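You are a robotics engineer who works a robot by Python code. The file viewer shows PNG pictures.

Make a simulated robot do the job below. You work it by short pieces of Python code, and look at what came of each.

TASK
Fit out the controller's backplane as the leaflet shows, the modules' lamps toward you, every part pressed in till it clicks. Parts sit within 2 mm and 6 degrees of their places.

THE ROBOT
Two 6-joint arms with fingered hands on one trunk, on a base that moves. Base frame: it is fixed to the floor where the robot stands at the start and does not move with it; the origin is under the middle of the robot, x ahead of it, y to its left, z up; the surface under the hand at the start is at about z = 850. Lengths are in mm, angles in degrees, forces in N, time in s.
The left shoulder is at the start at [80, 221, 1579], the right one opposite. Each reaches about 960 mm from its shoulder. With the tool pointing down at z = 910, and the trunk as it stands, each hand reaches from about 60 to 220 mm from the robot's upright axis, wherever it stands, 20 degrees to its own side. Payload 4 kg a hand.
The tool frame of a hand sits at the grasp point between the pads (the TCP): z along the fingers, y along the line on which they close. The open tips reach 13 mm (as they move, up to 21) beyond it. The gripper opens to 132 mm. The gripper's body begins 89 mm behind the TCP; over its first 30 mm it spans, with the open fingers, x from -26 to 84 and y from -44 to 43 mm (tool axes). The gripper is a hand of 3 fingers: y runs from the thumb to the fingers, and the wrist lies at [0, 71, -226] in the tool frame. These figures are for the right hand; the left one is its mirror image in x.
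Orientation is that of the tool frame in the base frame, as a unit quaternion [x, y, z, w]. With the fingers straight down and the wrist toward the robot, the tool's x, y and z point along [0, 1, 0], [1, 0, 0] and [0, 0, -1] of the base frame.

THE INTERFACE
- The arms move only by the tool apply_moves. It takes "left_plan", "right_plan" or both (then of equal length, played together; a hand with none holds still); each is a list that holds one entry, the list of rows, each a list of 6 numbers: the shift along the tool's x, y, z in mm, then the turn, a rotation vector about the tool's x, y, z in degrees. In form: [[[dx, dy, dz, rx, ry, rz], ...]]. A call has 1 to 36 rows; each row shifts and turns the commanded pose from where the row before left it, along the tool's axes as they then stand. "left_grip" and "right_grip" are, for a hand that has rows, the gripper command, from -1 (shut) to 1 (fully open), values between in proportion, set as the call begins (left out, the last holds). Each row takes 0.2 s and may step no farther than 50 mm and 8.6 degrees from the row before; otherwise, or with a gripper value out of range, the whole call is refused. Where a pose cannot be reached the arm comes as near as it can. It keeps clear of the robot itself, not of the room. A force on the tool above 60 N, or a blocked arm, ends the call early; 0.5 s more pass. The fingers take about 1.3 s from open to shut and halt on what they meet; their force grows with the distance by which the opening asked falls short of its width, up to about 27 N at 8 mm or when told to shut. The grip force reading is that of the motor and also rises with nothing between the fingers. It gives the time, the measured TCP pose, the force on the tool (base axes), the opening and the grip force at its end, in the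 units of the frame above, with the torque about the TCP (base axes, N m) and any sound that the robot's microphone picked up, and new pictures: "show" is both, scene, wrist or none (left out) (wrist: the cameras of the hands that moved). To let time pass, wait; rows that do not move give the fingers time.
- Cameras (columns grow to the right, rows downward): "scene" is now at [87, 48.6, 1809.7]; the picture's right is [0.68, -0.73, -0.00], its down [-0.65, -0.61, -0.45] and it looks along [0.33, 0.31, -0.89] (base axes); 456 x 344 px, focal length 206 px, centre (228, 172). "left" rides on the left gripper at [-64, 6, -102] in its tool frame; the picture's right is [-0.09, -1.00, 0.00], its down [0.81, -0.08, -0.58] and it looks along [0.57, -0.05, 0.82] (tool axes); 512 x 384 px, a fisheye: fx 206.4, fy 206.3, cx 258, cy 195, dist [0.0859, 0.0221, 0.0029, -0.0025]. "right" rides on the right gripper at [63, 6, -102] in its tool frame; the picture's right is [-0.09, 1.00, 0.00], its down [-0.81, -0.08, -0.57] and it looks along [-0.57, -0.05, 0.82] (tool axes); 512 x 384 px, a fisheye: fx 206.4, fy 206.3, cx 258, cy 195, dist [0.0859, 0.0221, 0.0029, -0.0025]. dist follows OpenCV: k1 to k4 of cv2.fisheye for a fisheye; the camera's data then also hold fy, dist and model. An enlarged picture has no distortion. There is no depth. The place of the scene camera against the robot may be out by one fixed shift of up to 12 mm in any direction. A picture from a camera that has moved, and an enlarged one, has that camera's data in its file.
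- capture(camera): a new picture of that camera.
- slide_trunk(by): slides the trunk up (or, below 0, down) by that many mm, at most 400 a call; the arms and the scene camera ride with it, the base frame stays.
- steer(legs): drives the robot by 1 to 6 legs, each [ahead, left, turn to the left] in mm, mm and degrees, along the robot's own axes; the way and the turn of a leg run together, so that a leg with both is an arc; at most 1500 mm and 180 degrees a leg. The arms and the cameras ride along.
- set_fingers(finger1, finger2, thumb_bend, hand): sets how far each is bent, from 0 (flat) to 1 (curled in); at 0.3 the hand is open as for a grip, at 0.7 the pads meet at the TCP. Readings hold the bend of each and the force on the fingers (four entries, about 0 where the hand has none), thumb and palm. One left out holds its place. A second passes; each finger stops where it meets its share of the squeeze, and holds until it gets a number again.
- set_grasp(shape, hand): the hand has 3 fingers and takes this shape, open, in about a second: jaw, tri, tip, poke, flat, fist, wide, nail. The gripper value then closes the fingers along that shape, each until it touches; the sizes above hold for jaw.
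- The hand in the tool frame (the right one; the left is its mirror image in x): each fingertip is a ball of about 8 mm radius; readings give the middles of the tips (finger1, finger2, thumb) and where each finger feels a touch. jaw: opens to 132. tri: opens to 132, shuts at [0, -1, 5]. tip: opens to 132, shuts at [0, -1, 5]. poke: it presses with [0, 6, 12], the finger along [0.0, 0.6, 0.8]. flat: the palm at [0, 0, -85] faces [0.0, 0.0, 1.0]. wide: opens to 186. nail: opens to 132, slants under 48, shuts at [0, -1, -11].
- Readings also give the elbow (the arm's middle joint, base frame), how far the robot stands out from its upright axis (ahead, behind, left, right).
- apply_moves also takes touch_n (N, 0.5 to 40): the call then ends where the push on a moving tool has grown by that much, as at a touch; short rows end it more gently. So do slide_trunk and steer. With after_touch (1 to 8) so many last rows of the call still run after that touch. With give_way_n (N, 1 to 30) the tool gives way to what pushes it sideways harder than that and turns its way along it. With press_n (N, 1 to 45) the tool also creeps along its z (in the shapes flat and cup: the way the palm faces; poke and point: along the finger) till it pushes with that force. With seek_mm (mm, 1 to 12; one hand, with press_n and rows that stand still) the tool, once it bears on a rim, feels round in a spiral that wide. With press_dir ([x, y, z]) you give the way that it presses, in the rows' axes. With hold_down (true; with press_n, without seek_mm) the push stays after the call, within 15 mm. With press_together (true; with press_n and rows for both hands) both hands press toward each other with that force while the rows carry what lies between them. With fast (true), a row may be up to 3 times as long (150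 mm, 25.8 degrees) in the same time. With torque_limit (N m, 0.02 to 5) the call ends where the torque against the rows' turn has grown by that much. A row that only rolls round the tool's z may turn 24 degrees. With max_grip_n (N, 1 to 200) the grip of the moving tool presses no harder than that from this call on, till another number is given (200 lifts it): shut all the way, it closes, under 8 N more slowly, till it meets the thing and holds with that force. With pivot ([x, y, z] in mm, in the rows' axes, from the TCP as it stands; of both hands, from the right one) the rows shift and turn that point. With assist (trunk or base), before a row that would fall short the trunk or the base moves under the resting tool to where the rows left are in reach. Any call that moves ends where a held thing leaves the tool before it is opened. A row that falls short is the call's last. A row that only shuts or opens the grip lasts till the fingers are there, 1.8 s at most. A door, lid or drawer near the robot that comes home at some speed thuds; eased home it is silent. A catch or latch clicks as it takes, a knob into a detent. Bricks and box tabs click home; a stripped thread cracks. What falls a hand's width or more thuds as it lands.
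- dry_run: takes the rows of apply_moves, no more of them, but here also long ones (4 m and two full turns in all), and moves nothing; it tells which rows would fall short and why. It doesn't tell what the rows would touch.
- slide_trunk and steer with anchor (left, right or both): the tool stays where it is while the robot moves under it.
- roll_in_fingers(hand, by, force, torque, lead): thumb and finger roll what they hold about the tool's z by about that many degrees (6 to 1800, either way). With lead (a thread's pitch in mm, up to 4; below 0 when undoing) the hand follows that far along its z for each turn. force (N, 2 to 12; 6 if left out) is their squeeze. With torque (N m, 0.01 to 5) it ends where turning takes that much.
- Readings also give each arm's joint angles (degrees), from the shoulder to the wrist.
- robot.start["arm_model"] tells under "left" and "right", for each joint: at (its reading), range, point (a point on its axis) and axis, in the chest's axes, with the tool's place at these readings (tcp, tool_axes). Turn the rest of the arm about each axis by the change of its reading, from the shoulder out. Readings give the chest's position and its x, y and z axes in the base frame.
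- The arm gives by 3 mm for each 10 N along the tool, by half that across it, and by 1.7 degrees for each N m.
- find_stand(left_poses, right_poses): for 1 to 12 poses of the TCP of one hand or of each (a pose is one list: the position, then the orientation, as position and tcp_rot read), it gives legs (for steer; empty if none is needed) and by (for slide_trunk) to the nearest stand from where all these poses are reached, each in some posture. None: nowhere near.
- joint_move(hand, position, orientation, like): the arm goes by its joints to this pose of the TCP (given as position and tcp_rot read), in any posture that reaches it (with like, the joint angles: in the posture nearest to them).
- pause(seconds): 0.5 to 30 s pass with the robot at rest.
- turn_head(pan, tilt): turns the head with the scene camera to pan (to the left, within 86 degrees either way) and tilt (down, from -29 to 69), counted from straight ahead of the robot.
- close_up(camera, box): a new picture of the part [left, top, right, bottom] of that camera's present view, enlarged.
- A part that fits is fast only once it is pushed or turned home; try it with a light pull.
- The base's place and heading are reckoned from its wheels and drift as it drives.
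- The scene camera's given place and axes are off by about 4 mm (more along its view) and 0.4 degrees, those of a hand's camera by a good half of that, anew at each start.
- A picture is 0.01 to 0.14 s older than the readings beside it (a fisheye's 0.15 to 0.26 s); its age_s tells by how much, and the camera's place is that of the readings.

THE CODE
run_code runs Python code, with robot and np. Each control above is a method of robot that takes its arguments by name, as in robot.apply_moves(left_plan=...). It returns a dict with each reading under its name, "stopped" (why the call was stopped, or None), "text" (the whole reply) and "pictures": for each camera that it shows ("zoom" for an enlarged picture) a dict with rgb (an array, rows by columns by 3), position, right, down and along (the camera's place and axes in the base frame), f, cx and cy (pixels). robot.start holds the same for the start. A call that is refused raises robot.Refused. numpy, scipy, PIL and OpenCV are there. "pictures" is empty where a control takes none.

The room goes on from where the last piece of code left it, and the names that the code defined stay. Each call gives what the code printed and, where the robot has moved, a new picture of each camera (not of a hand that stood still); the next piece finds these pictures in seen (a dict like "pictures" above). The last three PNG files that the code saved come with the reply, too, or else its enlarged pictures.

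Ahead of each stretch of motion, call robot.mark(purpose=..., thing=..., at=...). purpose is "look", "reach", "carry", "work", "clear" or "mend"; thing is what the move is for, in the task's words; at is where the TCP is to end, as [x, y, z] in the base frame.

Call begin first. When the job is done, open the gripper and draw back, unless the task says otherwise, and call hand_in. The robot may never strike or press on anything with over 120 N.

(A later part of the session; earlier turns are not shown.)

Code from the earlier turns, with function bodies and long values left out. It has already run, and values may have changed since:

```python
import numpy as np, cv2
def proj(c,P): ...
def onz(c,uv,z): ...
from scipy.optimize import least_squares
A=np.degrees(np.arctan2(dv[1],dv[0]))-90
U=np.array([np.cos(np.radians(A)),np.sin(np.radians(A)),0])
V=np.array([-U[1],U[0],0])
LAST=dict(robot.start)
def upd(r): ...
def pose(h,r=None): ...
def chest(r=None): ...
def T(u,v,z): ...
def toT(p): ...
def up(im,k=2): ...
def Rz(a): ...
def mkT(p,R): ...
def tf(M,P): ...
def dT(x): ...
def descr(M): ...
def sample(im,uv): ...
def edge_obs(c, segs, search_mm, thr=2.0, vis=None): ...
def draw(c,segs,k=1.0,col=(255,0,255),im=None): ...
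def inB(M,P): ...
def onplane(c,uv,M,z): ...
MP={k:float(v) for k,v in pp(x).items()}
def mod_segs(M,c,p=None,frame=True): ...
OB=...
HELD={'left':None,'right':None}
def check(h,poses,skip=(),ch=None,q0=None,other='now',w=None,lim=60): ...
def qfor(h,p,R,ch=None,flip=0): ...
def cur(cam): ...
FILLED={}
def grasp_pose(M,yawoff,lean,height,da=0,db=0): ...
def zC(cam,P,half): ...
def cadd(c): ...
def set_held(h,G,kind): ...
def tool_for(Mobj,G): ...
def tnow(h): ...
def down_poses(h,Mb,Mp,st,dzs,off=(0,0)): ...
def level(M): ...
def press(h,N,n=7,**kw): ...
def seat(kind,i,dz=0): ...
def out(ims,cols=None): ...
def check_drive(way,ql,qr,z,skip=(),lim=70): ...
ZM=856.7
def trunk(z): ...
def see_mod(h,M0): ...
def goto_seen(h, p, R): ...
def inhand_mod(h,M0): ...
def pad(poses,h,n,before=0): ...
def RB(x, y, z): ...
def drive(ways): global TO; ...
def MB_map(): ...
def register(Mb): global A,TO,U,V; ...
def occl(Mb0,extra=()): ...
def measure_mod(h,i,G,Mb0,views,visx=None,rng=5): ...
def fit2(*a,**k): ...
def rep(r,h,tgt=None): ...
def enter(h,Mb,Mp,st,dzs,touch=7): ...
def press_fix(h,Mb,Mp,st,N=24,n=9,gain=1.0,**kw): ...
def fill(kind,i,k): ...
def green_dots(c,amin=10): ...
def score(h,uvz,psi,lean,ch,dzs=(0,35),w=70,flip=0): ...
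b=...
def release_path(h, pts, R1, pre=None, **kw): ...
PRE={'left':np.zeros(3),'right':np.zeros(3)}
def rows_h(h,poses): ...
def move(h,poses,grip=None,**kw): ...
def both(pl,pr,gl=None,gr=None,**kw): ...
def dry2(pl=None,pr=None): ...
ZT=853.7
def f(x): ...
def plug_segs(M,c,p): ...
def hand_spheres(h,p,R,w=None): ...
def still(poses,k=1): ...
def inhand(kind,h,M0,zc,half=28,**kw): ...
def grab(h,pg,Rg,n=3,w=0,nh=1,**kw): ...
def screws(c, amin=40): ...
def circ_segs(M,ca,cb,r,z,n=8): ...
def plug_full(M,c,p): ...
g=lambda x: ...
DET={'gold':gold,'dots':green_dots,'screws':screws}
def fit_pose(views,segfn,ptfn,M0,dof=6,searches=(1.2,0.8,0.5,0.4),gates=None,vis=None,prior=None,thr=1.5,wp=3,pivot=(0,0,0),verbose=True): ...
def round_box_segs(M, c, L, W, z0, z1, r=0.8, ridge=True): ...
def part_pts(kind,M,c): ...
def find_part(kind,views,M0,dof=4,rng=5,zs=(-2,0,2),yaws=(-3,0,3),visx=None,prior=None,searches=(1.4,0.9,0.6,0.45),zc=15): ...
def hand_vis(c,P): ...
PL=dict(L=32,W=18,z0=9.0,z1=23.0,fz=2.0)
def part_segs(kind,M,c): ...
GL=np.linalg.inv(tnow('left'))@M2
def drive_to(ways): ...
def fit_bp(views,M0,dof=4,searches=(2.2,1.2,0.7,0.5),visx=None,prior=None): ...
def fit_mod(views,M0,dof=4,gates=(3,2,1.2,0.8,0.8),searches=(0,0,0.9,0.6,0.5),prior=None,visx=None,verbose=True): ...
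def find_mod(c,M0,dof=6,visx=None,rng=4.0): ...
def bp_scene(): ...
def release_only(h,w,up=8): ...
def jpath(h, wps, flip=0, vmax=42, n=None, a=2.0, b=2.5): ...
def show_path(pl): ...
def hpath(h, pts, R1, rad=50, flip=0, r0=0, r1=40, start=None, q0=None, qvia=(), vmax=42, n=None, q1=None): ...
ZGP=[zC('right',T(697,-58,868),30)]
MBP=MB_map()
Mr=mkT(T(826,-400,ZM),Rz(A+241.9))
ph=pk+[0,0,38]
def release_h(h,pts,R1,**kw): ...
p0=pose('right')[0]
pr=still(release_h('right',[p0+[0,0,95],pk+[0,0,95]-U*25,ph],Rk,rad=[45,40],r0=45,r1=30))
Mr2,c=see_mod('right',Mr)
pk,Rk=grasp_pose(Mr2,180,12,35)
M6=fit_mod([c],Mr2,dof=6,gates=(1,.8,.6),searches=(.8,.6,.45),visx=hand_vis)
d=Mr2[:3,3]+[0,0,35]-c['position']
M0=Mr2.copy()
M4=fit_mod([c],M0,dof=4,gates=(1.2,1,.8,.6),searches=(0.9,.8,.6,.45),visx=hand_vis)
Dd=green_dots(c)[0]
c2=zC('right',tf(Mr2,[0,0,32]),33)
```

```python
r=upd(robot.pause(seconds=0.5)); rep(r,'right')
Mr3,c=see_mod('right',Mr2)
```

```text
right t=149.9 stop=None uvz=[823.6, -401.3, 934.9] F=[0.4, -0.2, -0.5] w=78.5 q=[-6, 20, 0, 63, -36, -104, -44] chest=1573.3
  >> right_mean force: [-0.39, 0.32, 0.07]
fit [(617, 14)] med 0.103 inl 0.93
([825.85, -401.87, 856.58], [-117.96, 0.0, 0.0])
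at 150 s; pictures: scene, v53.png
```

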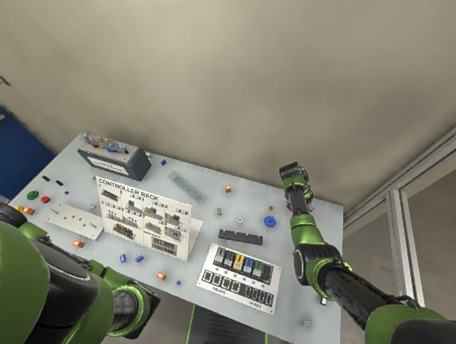

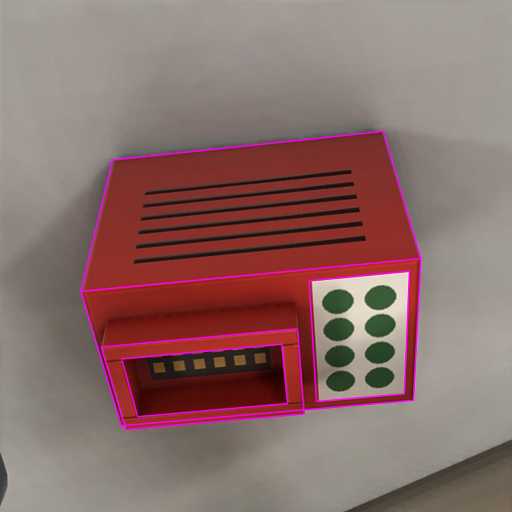

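```python
def still(poses,k=3): return poses+[poses[-1]]*k
ZRP=[zC('right',T(725,-452,868),30)]
pk,Rk=grasp_pose(Mr3,180,12,35)
r=grab('right',pk,Rk)
Mr4,GR=inhand_mod('right',Mr3); OB.pop('red')
p0=pose('right')[0]; ph,Rh=tool_for(MBP@seat('m',5,22)@dT([0,-3,0,0,0,0]),GR)
pr=still(hpath('right',[p0+[0,0,95]-U*20,ph+[0,0,70]+U*15-V*25,ph],Rh,rad=[45,45],r0=35,r1=45)); check('right',pr); dry2(pr=pr)
```

```text
right t=151.1 stop=None uvz=[824.6, -400.3, 895.2] F=[0.4, 0.3, -0.9] w=78.5 q=[-6, 23, 0, 53, -35, -97, -40] chest=1573.3 err=[0.2, 0.8, -0.8]
right t=152.8 stop=None uvz=[824.6, -399.9, 895.4] F=[-0.4, 0.2, 0.0] w=51.0 q=[-6, 22, 0, 53, -35, -97, -40] chest=1573.3
  >> right_mean force: [-0.06, -0.08, 0.11]
  tips [[12.4, 33.6, 5.6], [-12.1, 34.5, 5.4], [0.4, -33.1, 2.6]] ff [13.5, 13.4, 0.0, 0.1, 26.8, 0.0] tq [0.0, 0.02, -0.03]
  touch [[11.8, 28.9, 5.8], [-11.9, 29.1, 4.5], [0.1, -26.3, 2.8]]
fit [(542, 8)] med 0.088 inl 0.81
([826.07, -400.37, 857.05], [-117.75, -0.31, -0.39]) grip point in tool [-0.3  0.6  4.1]
right rows 22 bad [] end q [-26.0, -38.0, 0.0, 117.0, -22.0, -42.0, -127.0] minmargin 11.5 {'fence': (59, 18), 'pins': (47, 11), 'plate': (9, 18), 'table': (17, 0), 'm3': (49, 18), 'mf3': (57, 18), 'm4': (11, 18), 'mf4': (17, 18)}
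['every row is in reach']
at 153 s; pictures: scene, right, v54.png
```

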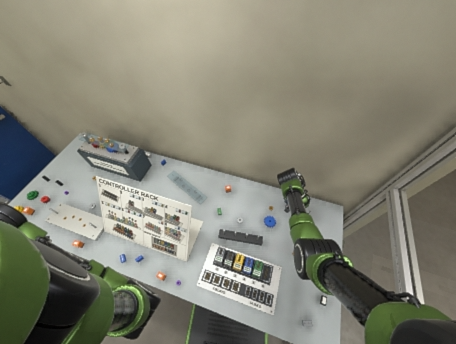

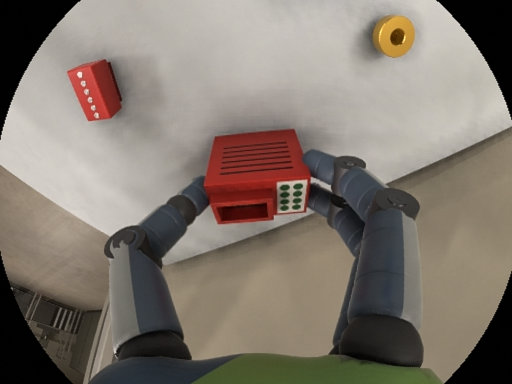

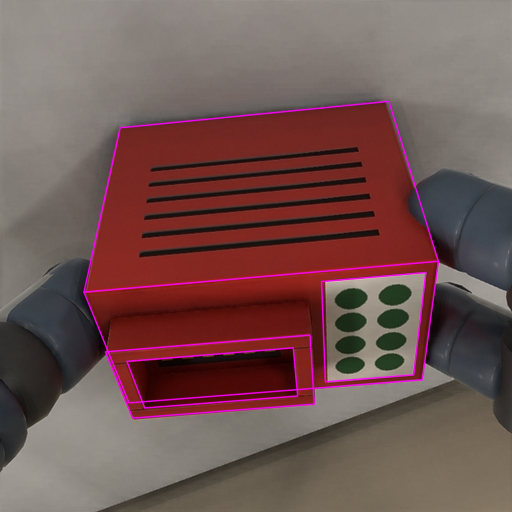

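```python
ZRP.append(zC('right',T(725,-452,868),30))
robot.mark(purpose='carry',thing='red module to slot 6',at=(ph-[0,0,22]).round().tolist())
r=move('right',pr)
VW=[(0,-108,8,42),(-87,-110,5,42),(-87,-40,5,50)]
Mp,Mb,GR,E,cb=measure_mod('right',5,GR,MBP,VW,rng=8)
```

```text
right t=157.3 stop=None uvz=[501.5, -335.8, 932.3] F=[0.2, -0.1, -1.4] w=50.6 q=[-27, -39, 0, 118, -23, -42, -126] chest=1573.6 err=[0.7, -1.1, 0.7]
  >> right_mean force: [-0.02, 0.19, -1.14]
fit [(587, 8)] med 0.054 inl 0.89
slip [-0.1, -0.19, -0.02] [-0.47, -0.26, -0.11]
fit [(202, 0), (494, 0), (296, 0)] med 0.055 inl 1.0
([500.57, -232.67, 867.11], [-0.55, 0.16, 0.1])
part vs seat: da,db,dz [1.34, -1.4, 22.72] roll,pitch,yaw [-0.56, -0.49, -0.09]
at 157 s; pictures: scene, right, v55.png
```

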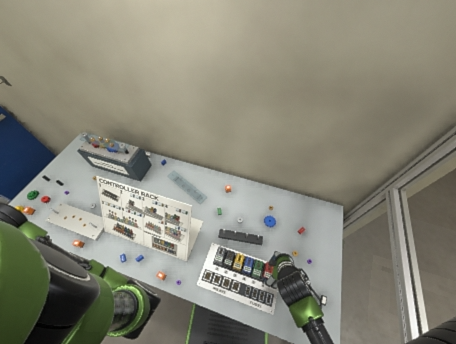

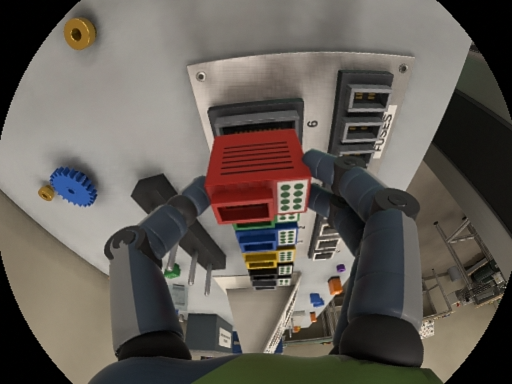

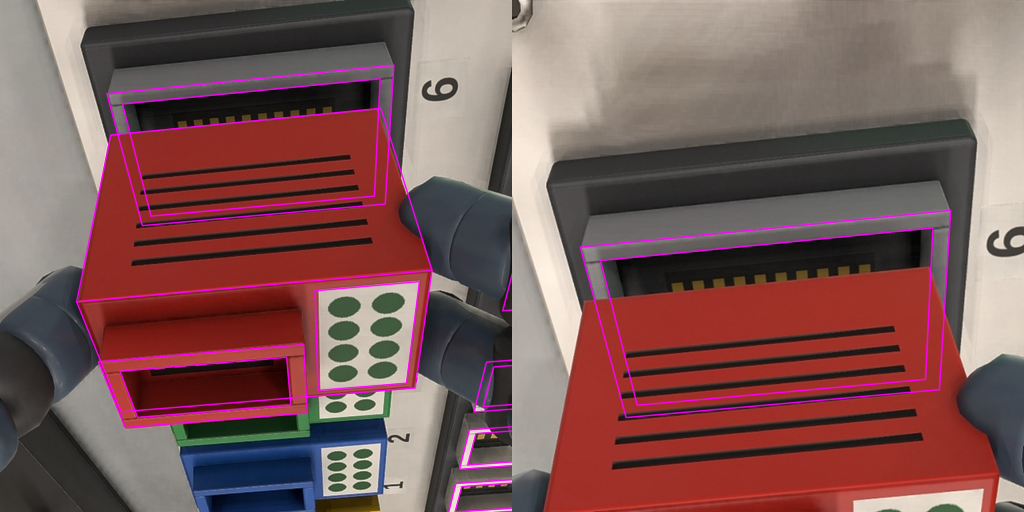

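```python
r=move('right',down_poses('right',Mb,Mp,seat('m',5),[18,13.5,13.5]))
MBP=level(Mb)
if not r['stopped']:
    robot.mark(purpose='work',thing='press the red module home in slot 6',at=(pose('right')[0]-[0,0,13]).round().tolist())
    r=press('right',24,n=10)
    Mp,Mb,GR,E,cb=measure_mod('right',5,GR,MBP,VW)
```

```text
right t=158.2 stop=None uvz=[501.4, -333.5, 922.6] F=[1.0, -0.4, -1.1] w=50.6 q=[-26, -38, 0, 116, -22, -40, -127] chest=1573.6 err=[0.9, 1.2, -0.5]
right t=160.4 stop=None uvz=[501.2, -333.9, 908.0] F=[2.3, -3.5, 22.8] w=51.2 q=[-26, -37, 0, 113, -22, -38, -126] chest=1572.7
  >> right_mean force: [-0.11, -2.57, 12.3]
  >> heard: snap
fit [(525, 8)] med 0.043 inl 0.91
slip [-0.36, -0.23, 1.3] [-0.43, -0.02, -0.24]
fit [(107, 0), (423, 0), (398, 0)] med 0.054 inl 0.99
([502.56, -232.38, 866.55], [-0.63, 0.25, 0.13])
part vs seat: da,db,dz [-0.01, 0.23, 0.27] roll,pitch,yaw [-0.03, -0.35, -0.35]
at 160 s; pictures: scene, right, v56.png
```

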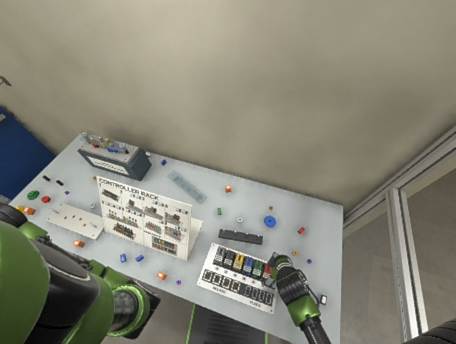

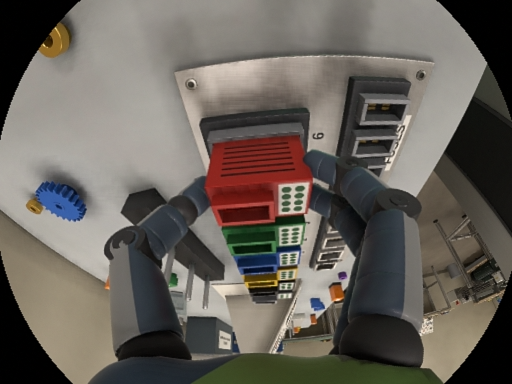

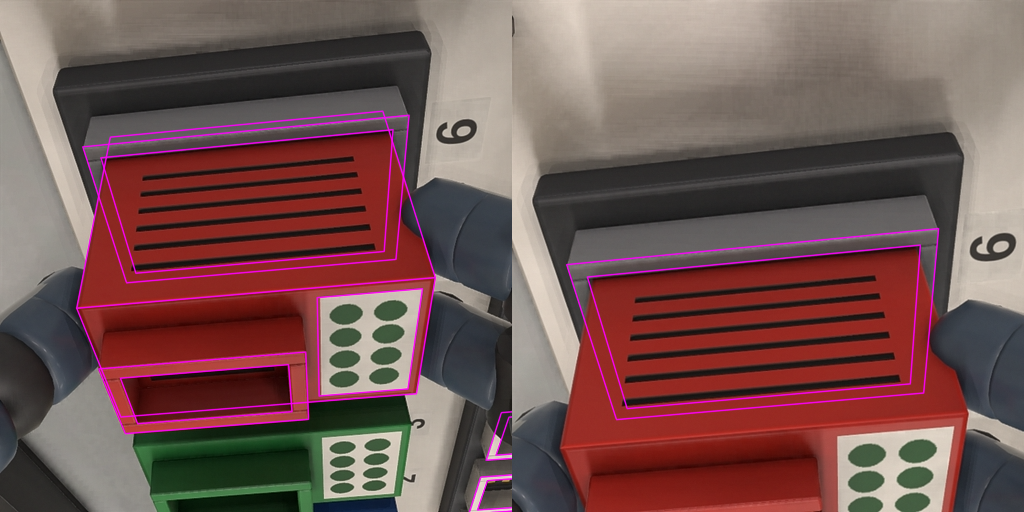

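```python
import inspect, time
print([ (k,v[1]) for k,v in FILLED.items()], list(OB.keys()) if isinstance(OB,dict) else len(OB))
s=cur('scene'); l=cur('left'); r_=cur('right')
out([up(s['rgb'],2),up(l['rgb'],1.8),up(r_['rgb'],1.8)],2)
```

```text
[(('m', 0), 'mod'), (('m', 1), 'mod'), (('m', 3), 'mod'), (('m', 2), 'mod'), (('m', 4), 'mod')] ['pins', 'plate', 'gear', 'post1', 'post2', 'gplate', 'gp1', 'gp2', 'gears', 'sample', 'sample2', 'table', 'sample1', 'cab', 'wfuse', 'm0', 'mf0', 'm1', 'mf1', 'm3', 'mf3', 'm2', 'mf2', 'm4', 'mf4']
at 160 s; pictures: v57.png
```

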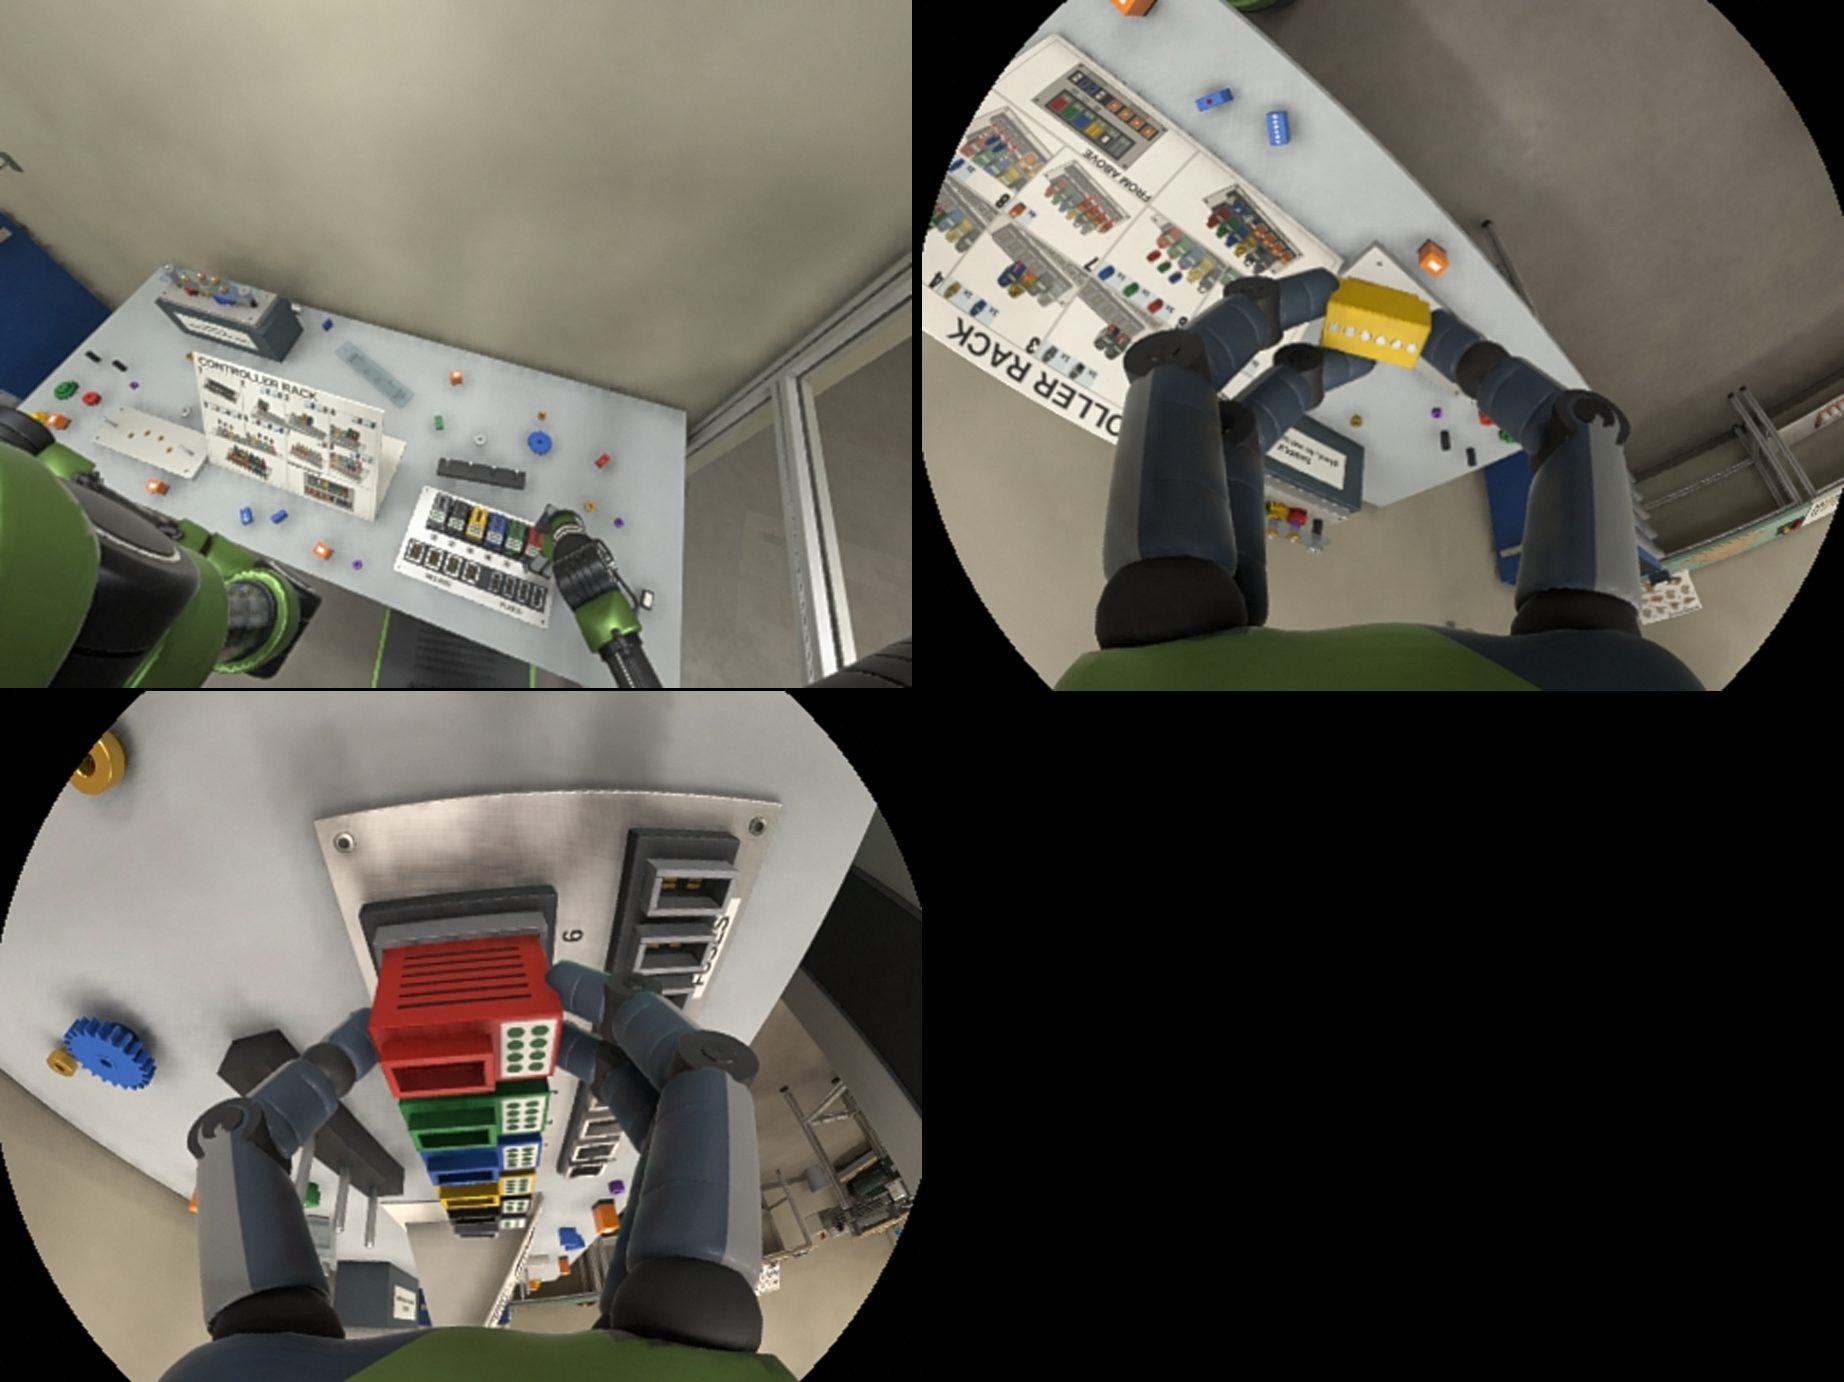

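```python
z=robot.close_up(camera='scene',box=[130,135,180,175])['pictures']['zoom']
out([z['rgb']])
print(z['rgb'].shape)
```

```text
(344, 456, 3)
at 160 s; pictures: v58.png
```

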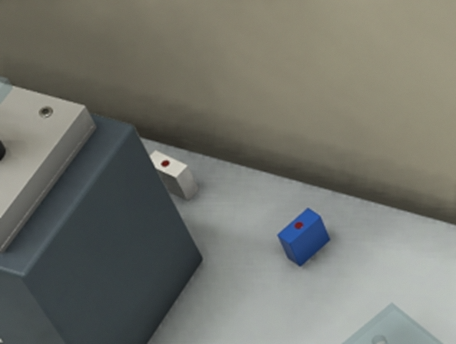

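```python
ZW2=z
for nm,uv,zz in [('w2 dot',[165,163],879.7),('w2 top corners',[[156,151.5],[188,165],[175,178]],879.7),('w2 base',[[197,190],[186,200]],853.7),('b2 dot',[298.5,226],879.7),('b2 top',[[311,208],[322,217],[290,242],[278,235]],879.7),('box base corner',[202,259],853.7),('box top corner',[[135,125],[26,277]],996),('wall',[[200,155],[400,209]],853.7)]:
    print(nm,toT(onz(z,np.array(uv,float).reshape(-1,2),zz)).round(1).tolist())
print(OB['sample'],OB['sample1'],OB['sample2'],OB['wfuse'])
```

```text
w2 dot [[895.6, 456.1, 879.7]]
w2 top corners [[902.6, 467.2, 879.7], [898.9, 440.4, 879.7], [886.2, 443.0, 879.7]]
w2 base [[897.4, 441.8, 853.7], [887.3, 444.5, 853.7]]
b2 dot [[875.8, 344.7, 879.7]]
b2 top [[891.8, 343.9, 879.7], [887.3, 333.4, 879.7], [862.3, 343.7, 879.7], [864.9, 354.0, 879.7]]
box base corner [[846.4, 408.8, 853.7]]
box top corner [[844.1, 403.9, 996.0], [726.1, 403.5, 996.0]]
wall [[925.6, 455.5, 853.7], [925.8, 301.5, 853.7]]
(792, 573, 0, 122, 324, 996) (792, 573, 0, 106, 292, 1018) (790, 573, 0, 56, 262, 1082) (872.5, 769, -32, 28, 12, 881)
at 160 s; pictures: none, as the robot has not moved
```

```python
fill('m',5,'mod'); HELD['right']=None; register(Mb); MBP=MB_map()
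OB['wfuse2']=(903,458,78,28,12,881)
cur('left'); M0=tnow('left')@GL
c=zC('left',tf(M0,[0,0,14]),28)
M=find_part('plug',c,M0,dof=6,rng=4)
G=np.linalg.inv(tnow('left'))@M
print(descr(M0),descr(M)); print('G',G[:3,3].round(1), tf(G,[0,0,15]).round(1))
print('tips in plug frame',inB(G,np.array(LAST['left_fingertips'],float)).round(1),LAST['left_finger forces'])
out([draw(c,part_segs('plug',M,c),2),up(c['rgb'],2)])
print(LAST['left_fingertips'],c['rgb'].shape)
```

```text
registered: map was off by [ 1.6 -1.9] -0.13 robot [ 213.4 -253.    10.2]
fit [(337, 6)] med 0.087 inl 0.89
([293.95, 352.05, 1153.06], [121.15, -5.32, -1.77]) ([293.07, 349.88, 1155.16], [116.45, 0.93, -1.8])
G [-6.7  6.4 14.1] [-4.9  6.1 -0.8]
tips in plug frame [[-18.5   2.1   7.4]
 [ -0.8 -17.9  13.2]
 [ 24.    0.5  13.1]] [21.6, 1.8, 0.1, 0.0, 21.2, 0.0]
[[-12.1, 23.7, 5.6], [12.0, 11.1, 2.9], [0.0, -17.3, 2.2]] (512, 512, 3)
at 160 s; pictures: none, as the robot has not moved
```

```python
ims=[draw(c,part_segs('plug',M,c),1.5),up(c['rgb'],1.5)]
for zz in (ZGP,ZRP):
    cc=zz if isinstance(zz,dict) else zz[0]
    ims.append(up(cc['rgb'],768/cc['rgb'].shape[1]))
out(ims,2)
```

```text
at 160 s; pictures: v60.png
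```

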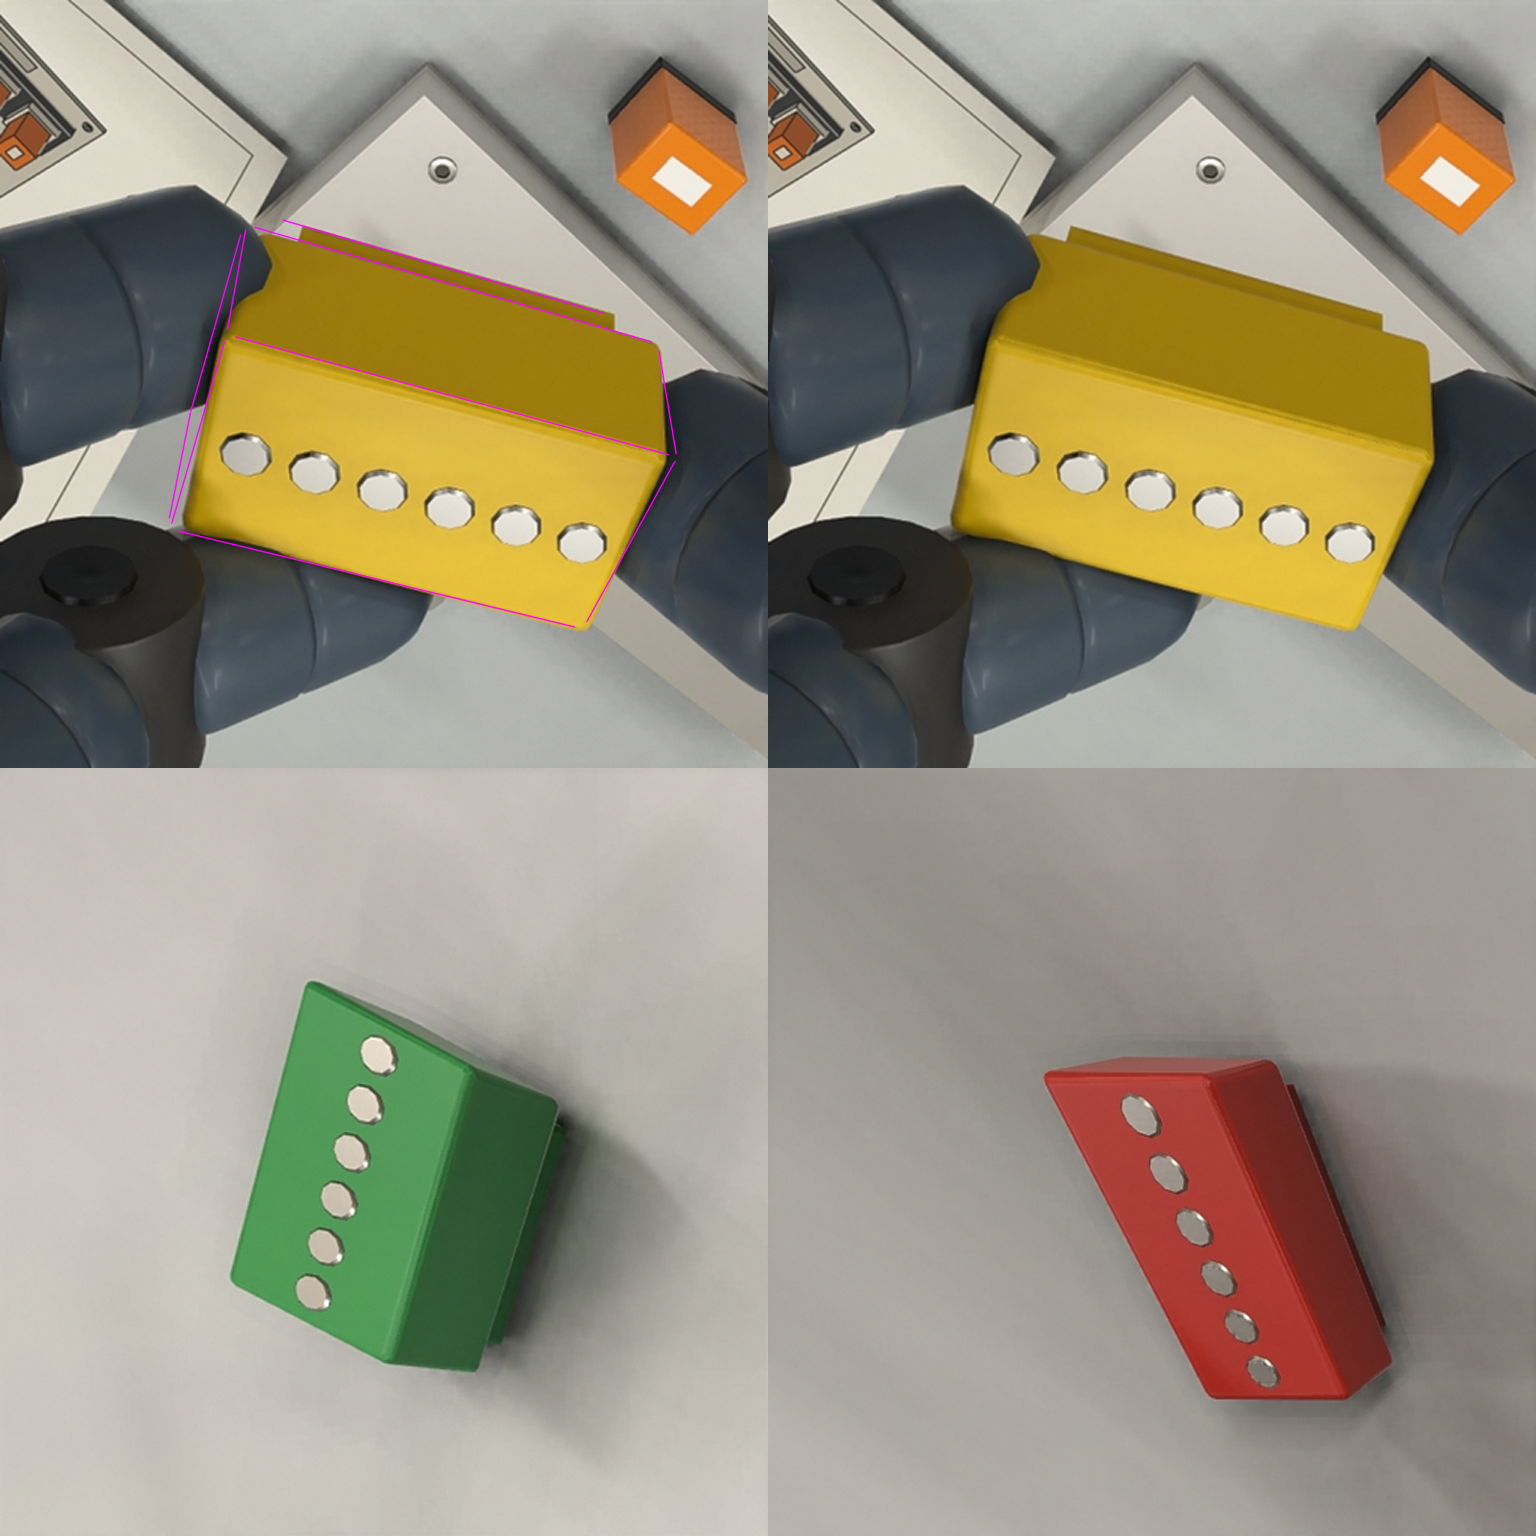

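```python
cy_=c
cg=ZGP if isinstance(ZGP,dict) else ZGP[0]; cr=ZRP if isinstance(ZRP,dict) else ZRP[0]
print(cg['rgb'].shape,cr['rgb'].shape,toT(cg['position']).round(),toT(cr['position']).round(),cg['f'],cr['f'],cy_['f'])
for cc in (cy_,cg,cr): print(np.round(DET['screws'](cc)[0],1).tolist())
```

```text
(512, 512, 3) (512, 512, 3) [ 779. -150. 1053.] [ 751. -353. 1022.] 1047.9 679.1 1064.8
[[9.3, 101.5], [454.0, 120.5], [163.6, 302.9], [209.7, 315.0], [254.8, 326.6], [299.5, 338.4], [343.9, 350.1], [387.7, 361.7]]
[[251.9, 191.3], [242.7, 224.2], [233.9, 256.4], [225.2, 288.0], [216.6, 319.2], [208.1, 349.8]]
[[247.8, 230.8], [266.2, 269.6], [283.5, 305.7], [299.6, 339.8], [315.0, 371.8], [329.6, 402.0]]
at 160 s; pictures: none, as the robot has not moved
```

```python
def px(l,ox,oy,k=1.5): return (np.array(l,float)-[ox,oy]+0.5)/k-0.5
obsP=[(cg,px([(308,979),(474,1069),(386,1364),(229,1279),(560,1101),(478,1372),(569,1129),(502,1342)],0,768),np.array(DET['screws'](cg)[0])),
      (cr,px([(1042,1073),(1211,1074),(1345,1401),(1210,1400),(1273,1059),(1393,1362),(1295,1085),(1385,1325)],768,768),np.array(DET['screws'](cr)[0])),
      (cy_,px([(949,529),(997,334),(1436,457),(1356,633),(1031,232),(1428,344),(1071,226),(1382,314)],768,0),np.array(DET['screws'](cy_)[0])[2:])]
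def plug_pts(d):
    L,W,z0,z1,pit,sh,fl,fw,fz=d
    # corner order: (-L,+W) (-L,-W) (+L,-W) (+L,+W) as seen from above going clockwise/anticlockwise; sign s handles it
    return lambda s:(np.array([[-L/2,s*W/2,z1],[-L/2,-s*W/2,z1],[L/2,-s*W/2,z1],[L/2,s*W/2,z1],[-L/2,-s*W/2,z0],[L/2,-s*W/2,z0],[-fl/2,-s*fw/2,fz],[fl/2,-s*fw/2,fz]]),np.array([[k*pit,0,z1+sh] for k in np.arange(6)-2.5]))
d0=np.array([32,18,9,23,5.08,0.3,26,12,2.5]); M0s=[]
for cc,pp,sc in obsP[:2]:
    P=onz(cc,sc,ZT+23.3); dd=P[-1]-P[0]; M0s.append(mkT(np.r_[P.mean(0)[:2],ZT],Rz(np.degrees(np.arctan2(dd[1],dd[0])))))
Mq=M if np.linalg.norm(proj(cy_,tf(M,[-12,0,23]))-obsP[2][2][0])<60 else M@mkT([0,0,0],Rz(180)); M0s.append(Mq)
def resid(x,free,d0,sgn=-1):
    d=d0.copy(); d[free]=x[:len(free)]; y=x[len(free):]; r=[]
    Ms=[M0s[0]@dT([y[0],y[1],y[2],0,0,y[3]]),M0s[1]@dT([y[4],y[5],y[6],0,0,y[7]]),M0s[2]@dT(y[8:14])]
    C,S=plug_pts(d)(sgn)
    for (cc,pp,sc),Mi in zip(obsP,Ms):
        r.append((proj(cc,tf(Mi,C))-pp).ravel()/1.5); r.append((proj(cc,tf(Mi,S))-sc).ravel()/0.4)
    r.append([y[2]/2,y[6]/2]); resid.Ms=Ms; resid.d=d
    return np.concatenate(r)
for sgn in (1,-1):
  for free in ([1,2,4,5,6,7,8],[0,1,2,4,5,7,8]):
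    s=least_squares(resid,np.r_[d0[free],np.zeros(14)+1e-3],args=(free,d0,sgn),diff_step=None,x_scale=1.0)
    resid(s.x,free,d0,sgn); print(sgn,round(s.cost,1),resid.d.round(2),s.x[len(free):].round(1))
    if s.cost<100: G=np.linalg.inv(tnow('left'))@resid.Ms[2]; print(descr(resid.Ms[2]),inB(G,np.array(LAST['left_fingertips'],float)).round(1).tolist())
```

```text
1 14.6 [ 32.  -17.7   8.1  23.    5.1   0.7  26.2 -12.3   0.8] [ 0.3 -1.2 -2.1  0.   0.3 -1.  -1.9 -0.1  2.7 -3.6 -3.9 -1.3 -4.7  3.1]
([295.19, 353.93, 1151.29], [119.78, -3.63, -3.15]) [[-19.9, 6.5, 13.1], [-2.9, -14.5, 17.1], [22.7, 2.5, 15.3]]
1 13.6 [ 31.6 -17.6   8.3  23.    5.    0.7  26.  -12.2   0.9] [-0.  -0.  -0.4  0.   0.  -0.1 -0.5 -0.1  2.5 -2.9 -3.1 -1.3 -4.7  3.1]
([294.62, 353.43, 1152.15], [119.79, -3.65, -3.16]) [[-19.8, 5.8, 12.2], [-2.8, -15.2, 16.2], [22.8, 1.8, 14.4]]
-1 14.6 [32.  17.7  8.1 23.   5.1  0.7 26.2 12.3  0.8] [ 0.3 -1.2 -2.1  0.   0.3 -1.  -1.9 -0.1  2.7 -3.6 -3.9 -1.3 -4.7  3.1]
([295.19, 353.93, 1151.29], [119.78, -3.63, -3.15]) [[-19.9, 6.5, 13.1], [-2.9, -14.5, 17.1], [22.7, 2.5, 15.3]]
-1 13.6 [31.6 17.6  8.3 23.   5.   0.7 26.  12.2  0.9] [-0.  -0.  -0.4  0.   0.  -0.1 -0.5 -0.1  2.5 -2.9 -3.1 -1.3 -4.7  3.1]
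([294.62, 353.43, 1152.15], [119.79, -3.65, -3.16]) [[-19.8, 5.8, 12.2], [-2.8, -15.2, 16.2], [22.8, 1.8, 14.4]]
at 160 s; pictures: none, as the robot has not moved
```

```python
PL.update(L=32,W=18,z0=8.1,z1=23.0,fz=0.8,pit=5.1,sh=0.7,r=0.8)
def part_pts(kind,M,c):
    if kind=='plug': return [(tf(M,[[k*PL['pit'],0,PL['z1']+PL['sh']] for k in np.arange(6)-2.5]),'screws')]
    return []
Ms0=[m.copy() for m in resid.Ms]
def edge_cost(kind,items,sm=0.5):
    tot=[]
    for cc,Mi in items:
        sg=part_segs(kind,Mi,cc); o=edge_obs(cc,sg,sm,1.0,hand_vis)
        P0=np.array([s[0] for s in sg]); P1=np.array([s[1] for s in sg]); i=o[:,0].astype(int)
        e=((proj(cc,P0[i]+(P1[i]-P0[i])*o[:,1:2])-o[:,2:4])*o[:,4:6]).sum(1)/o[:,6]
        tot.append([(k,round(float(np.median(e[i==k])),2),int((i==k).sum())) for k in np.unique(i)])
    return tot
Mf=[find_part('plug',cc,Mi,dof=df,rng=0,searches=(0.9,0.6,0.45)) for (cc,_,_),Mi,df in zip(obsP,Ms0,(4,4,6))]
for t in edge_cost('plug',[(o[0],m) for o,m in zip(obsP,Mf)]): print([(int(a),b,c_) for a,b,c_ in t])
for m in Mf: print(descr(m))
GL=np.linalg.inv(tnow('left'))@Mf[2]; print(inB(GL,np.array(LAST['left_fingertips'],float)).round(1).tolist())
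out([draw(o[0],part_segs('plug',m,o[0]),1.3) for o,m in zip(obsP,Mf)],3)
```

```text
fit [(301, 6)] med 0.151 inl 0.66
fit [(310, 6)] med 0.091 inl 0.67
fit [(340, 6)] med 0.026 inl 0.98
[(0, -0.01, 50), (1, 0.42, 45), (2, -0.19, 49), (3, -0.03, 19), (4, 0.33, 29), (5, -0.02, 27), (6, 0.09, 16), (7, -0.21, 14), (8, -0.09, 13), (9, 0.01, 37), (10, 0.06, 2)]
[(0, -0.03, 58), (1, 0.36, 52), (2, -0.12, 56), (3, -0.01, 24), (4, 0.53, 26), (5, 0.01, 21), (6, 0.08, 12), (7, -0.49, 10), (8, -0.37, 8), (9, 0.0, 43)]
[(0, -0.14, 67), (1, -0.0, 67), (2, 0.01, 73), (3, -0.04, 28), (4, 0.01, 30), (5, 0.1, 7), (6, -0.06, 16), (7, 0.02, 53)]
([695.17, -54.1, 854.01], [-152.53, 0.0, 0.0])
([724.45, -447.26, 853.91], [-33.92, 0.0, 0.0])
([294.44, 352.76, 1152.85], [119.24, -2.72, -3.52])
[[-19.6, 5.1, 11.2], [-2.5, -15.8, 15.3], [23.0, 1.4, 14.0]]
at 160 s; pictures: v61.png
```

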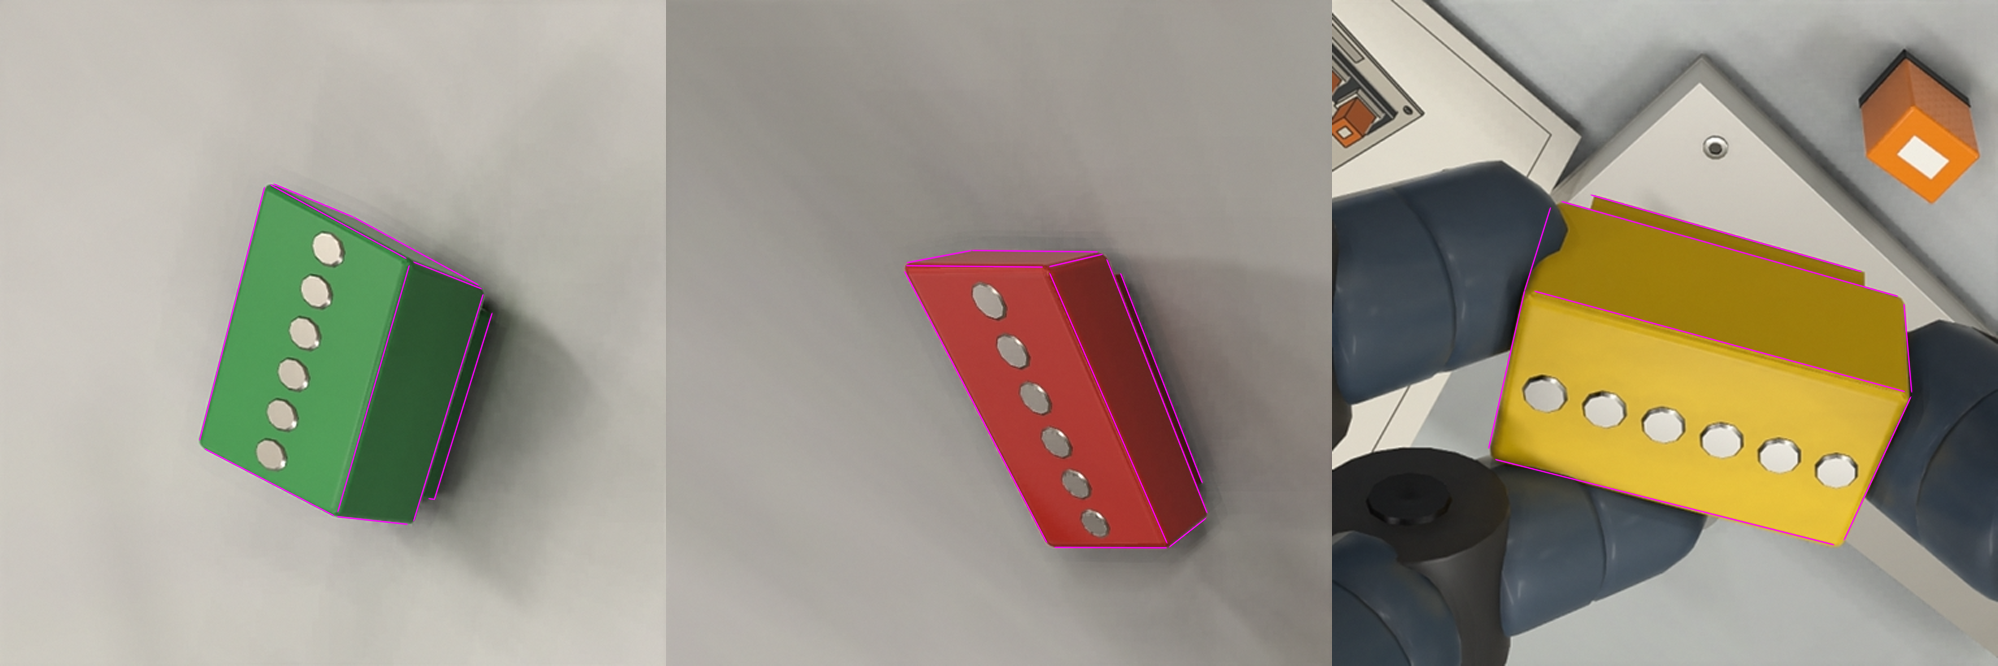

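```python
Mi=Mf[2]; im=cv2.GaussianBlur(cy_['rgb'].astype(np.float32),(0,0),0.6)
o=inB(Mi,cy_['position']); print('cam in plug',o.round(1))
sy=np.sign(o[1])
def edge_at(P0,d,span=1.5):
    t=np.linspace(-span,span,61); uv=proj(cy_,tf(Mi,np.array(P0)[None]+t[:,None]*np.array(d))); v=sample(im,uv); g=np.linalg.norm(np.gradient(v,axis=0),axis=1); k=g>0.5*g.max(); return round(float((t[k]*g[k]).sum()/g[k].sum()),2)
for z_ in (1.2,1.6,2.0): print('foot ends',z_,edge_at([13,6*sy,z_],[1,0,0]),edge_at([-13,6*sy,z_],[-1,0,0]))
print('foot bottom',[edge_at([x,6*sy,0.8],[0,0,-1]) for x in (-8,0,8)])
S=obsP[2][2]; print('screws',onplane(cy_,S,Mi,23.7)[:,:2].round(2).tolist())
b=up(cy_['rgb'][130:260,150:460],6); out([b])
```

```text
cam in plug [-12.1  68.8 114. ]
Traceback (most recent call last):
  File "code116", line 6, in <module>
    for z_ in (1.2,1.6,2.0): print('foot ends',z_,edge_at([13,6*sy,z_],[1,0,0]),edge_at([-13,6*sy,z_],[-1,0,0]))
                                                  ~~~~~~~^^^^^^^^^^^^^^^^^^^^^^
  File "code116", line 5, in edge_at
    t=np.linspace(-span,span,61); uv=proj(cy_,tf(Mi,np.array(P0)[None]+t[:,None]*np.array(d))); v=sample(im,uv); g=np.linalg.norm(np.gradient(v,axis=0),axis=1); k=g>0.5*g.max(); return round(float((t[k]*g[k]).sum()/g[k].sum()),2)
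                                                                                                                                                                                                      ~^^^
IndexError: too many indices for array: array is 1-dimensional, but 2 were indexed
at 160 s; pictures: none, as the robot has not moved
```

```python
def edge_at(P0,d,span=1.5):
    t=np.linspace(-span,span,61); uv=proj(cy_,tf(Mi,np.array(P0)[None]+t[:,None]*np.array(d))); v=sample(im,uv[None]).reshape(-1,3); g=np.linalg.norm(np.gradient(v,axis=0),axis=1); k=g>0.5*g.max(); return round(float((t[k]*g[k]).sum()/g[k].sum()),2)
for z_ in (1.2,1.6,2.0): print('foot ends',z_,edge_at([13,6*sy,z_],[1,0,0]),edge_at([-13,6*sy,z_],[-1,0,0]))
print('foot bottom',[edge_at([x,6*sy,0.8],[0,0,-1]) for x in (-8,0,8)])
S=obsP[2][2]; print('screws',onplane(cy_,S,Mi,23.7)[:,:2].round(2).tolist())
b=up(cy_['rgb'][130:260,150:460],6); out([b])
```

```text
foot ends 1.2 0.35 -0.3
foot ends 1.6 0.33 -0.26
foot ends 2.0 0.33 -0.29
foot bottom [0.04, 0.07, 0.07]
screws [[-12.49, 0.04], [-7.49, 0.02], [-2.55, 0.03], [2.43, 0.02], [7.43, -0.0], [12.44, -0.03]]
at 160 s; pictures: v62.png
```

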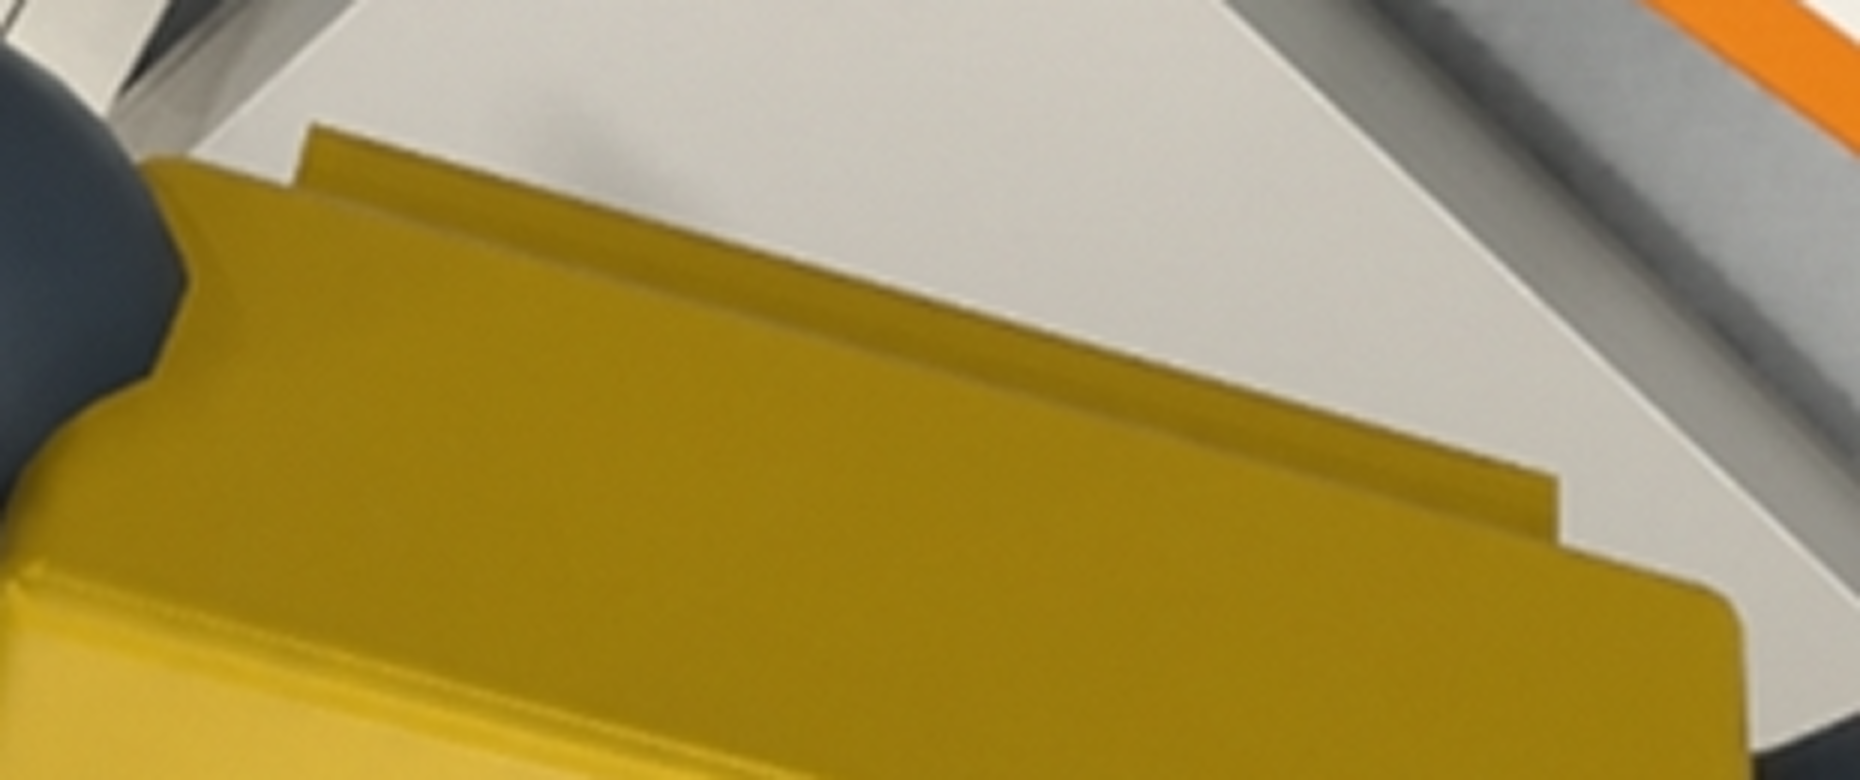

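```python
PL.update(pit=5.0)
Mf[2]=find_part('plug',cy_,Mf[2],dof=6,rng=0,searches=(0.7,0.5,0.45)); GL=np.linalg.inv(tnow('left'))@Mf[2]; set_held('left',GL,'plug')
print(descr(Mf[2]),inB(GL,np.array(LAST['left_fingertips'],float)).round(1).tolist())
FLIP=mkT([0,0,0],Rz(180))
def psi_of(R): return (np.degrees(np.arctan2(R[1,1],R[0,1]))-A)%360
def seat_for(kind,i,G,psi):
    # the seat, or the seat turned by 180, whichever brings the tool nearest to that yaw
    return min((seat(kind,i),seat(kind,i)@FLIP),key=lambda s:abs((psi_of(tool_for(MBP@s,G)[1])-psi+180)%360-180))
stL=seat_for('p',2,GL,180); pL,RL=tool_for(MBP@stL@dT([0,0,26,0,0,0]),GL); print(toT(pL).round(1),psi_of(RL),(Rz(-A)@RL[:,2]).round(2),qfor('left',pL,RL).round())
for lean in (0,10,20,-10):
    print(lean,score('right',(468,-580,870),90,lean,chest()))
```

```text
fit [(339, 6)] med 0.025 inl 1.0
([294.4, 352.83, 1152.86], [119.33, -2.95, -3.52]) [[-19.6, 5.1, 11.3], [-2.5, -15.8, 15.3], [23.0, 1.4, 13.9]]
[ 516.3 -212.3  962.5] 190.51564636965804 [-0.  -0.1 -1. ] [ -52.  -16.    0.  110.  -29.  -69. -121.]
0 (np.float64(32.23056704505774), array([ 30.5, -31.9,   0. , 105.1, -41.9, -64.4, -94.6]))
10 (np.float64(27.063042694790227), array([ 37.4, -36.8,   0. , 106.5, -41.9, -49.9, -91.5]))
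20 (np.float64(21.420675158649455), array([ 49.7, -40.4,   0. , 105.8, -39.2, -31.4, -94.5]))
-10 (np.float64(34.79009364280935), array([ 26.3, -26.4,   0. , 101.5, -42.4, -76.2, -98.9]))
at 160 s; pictures: none, as the robot has not moved
```

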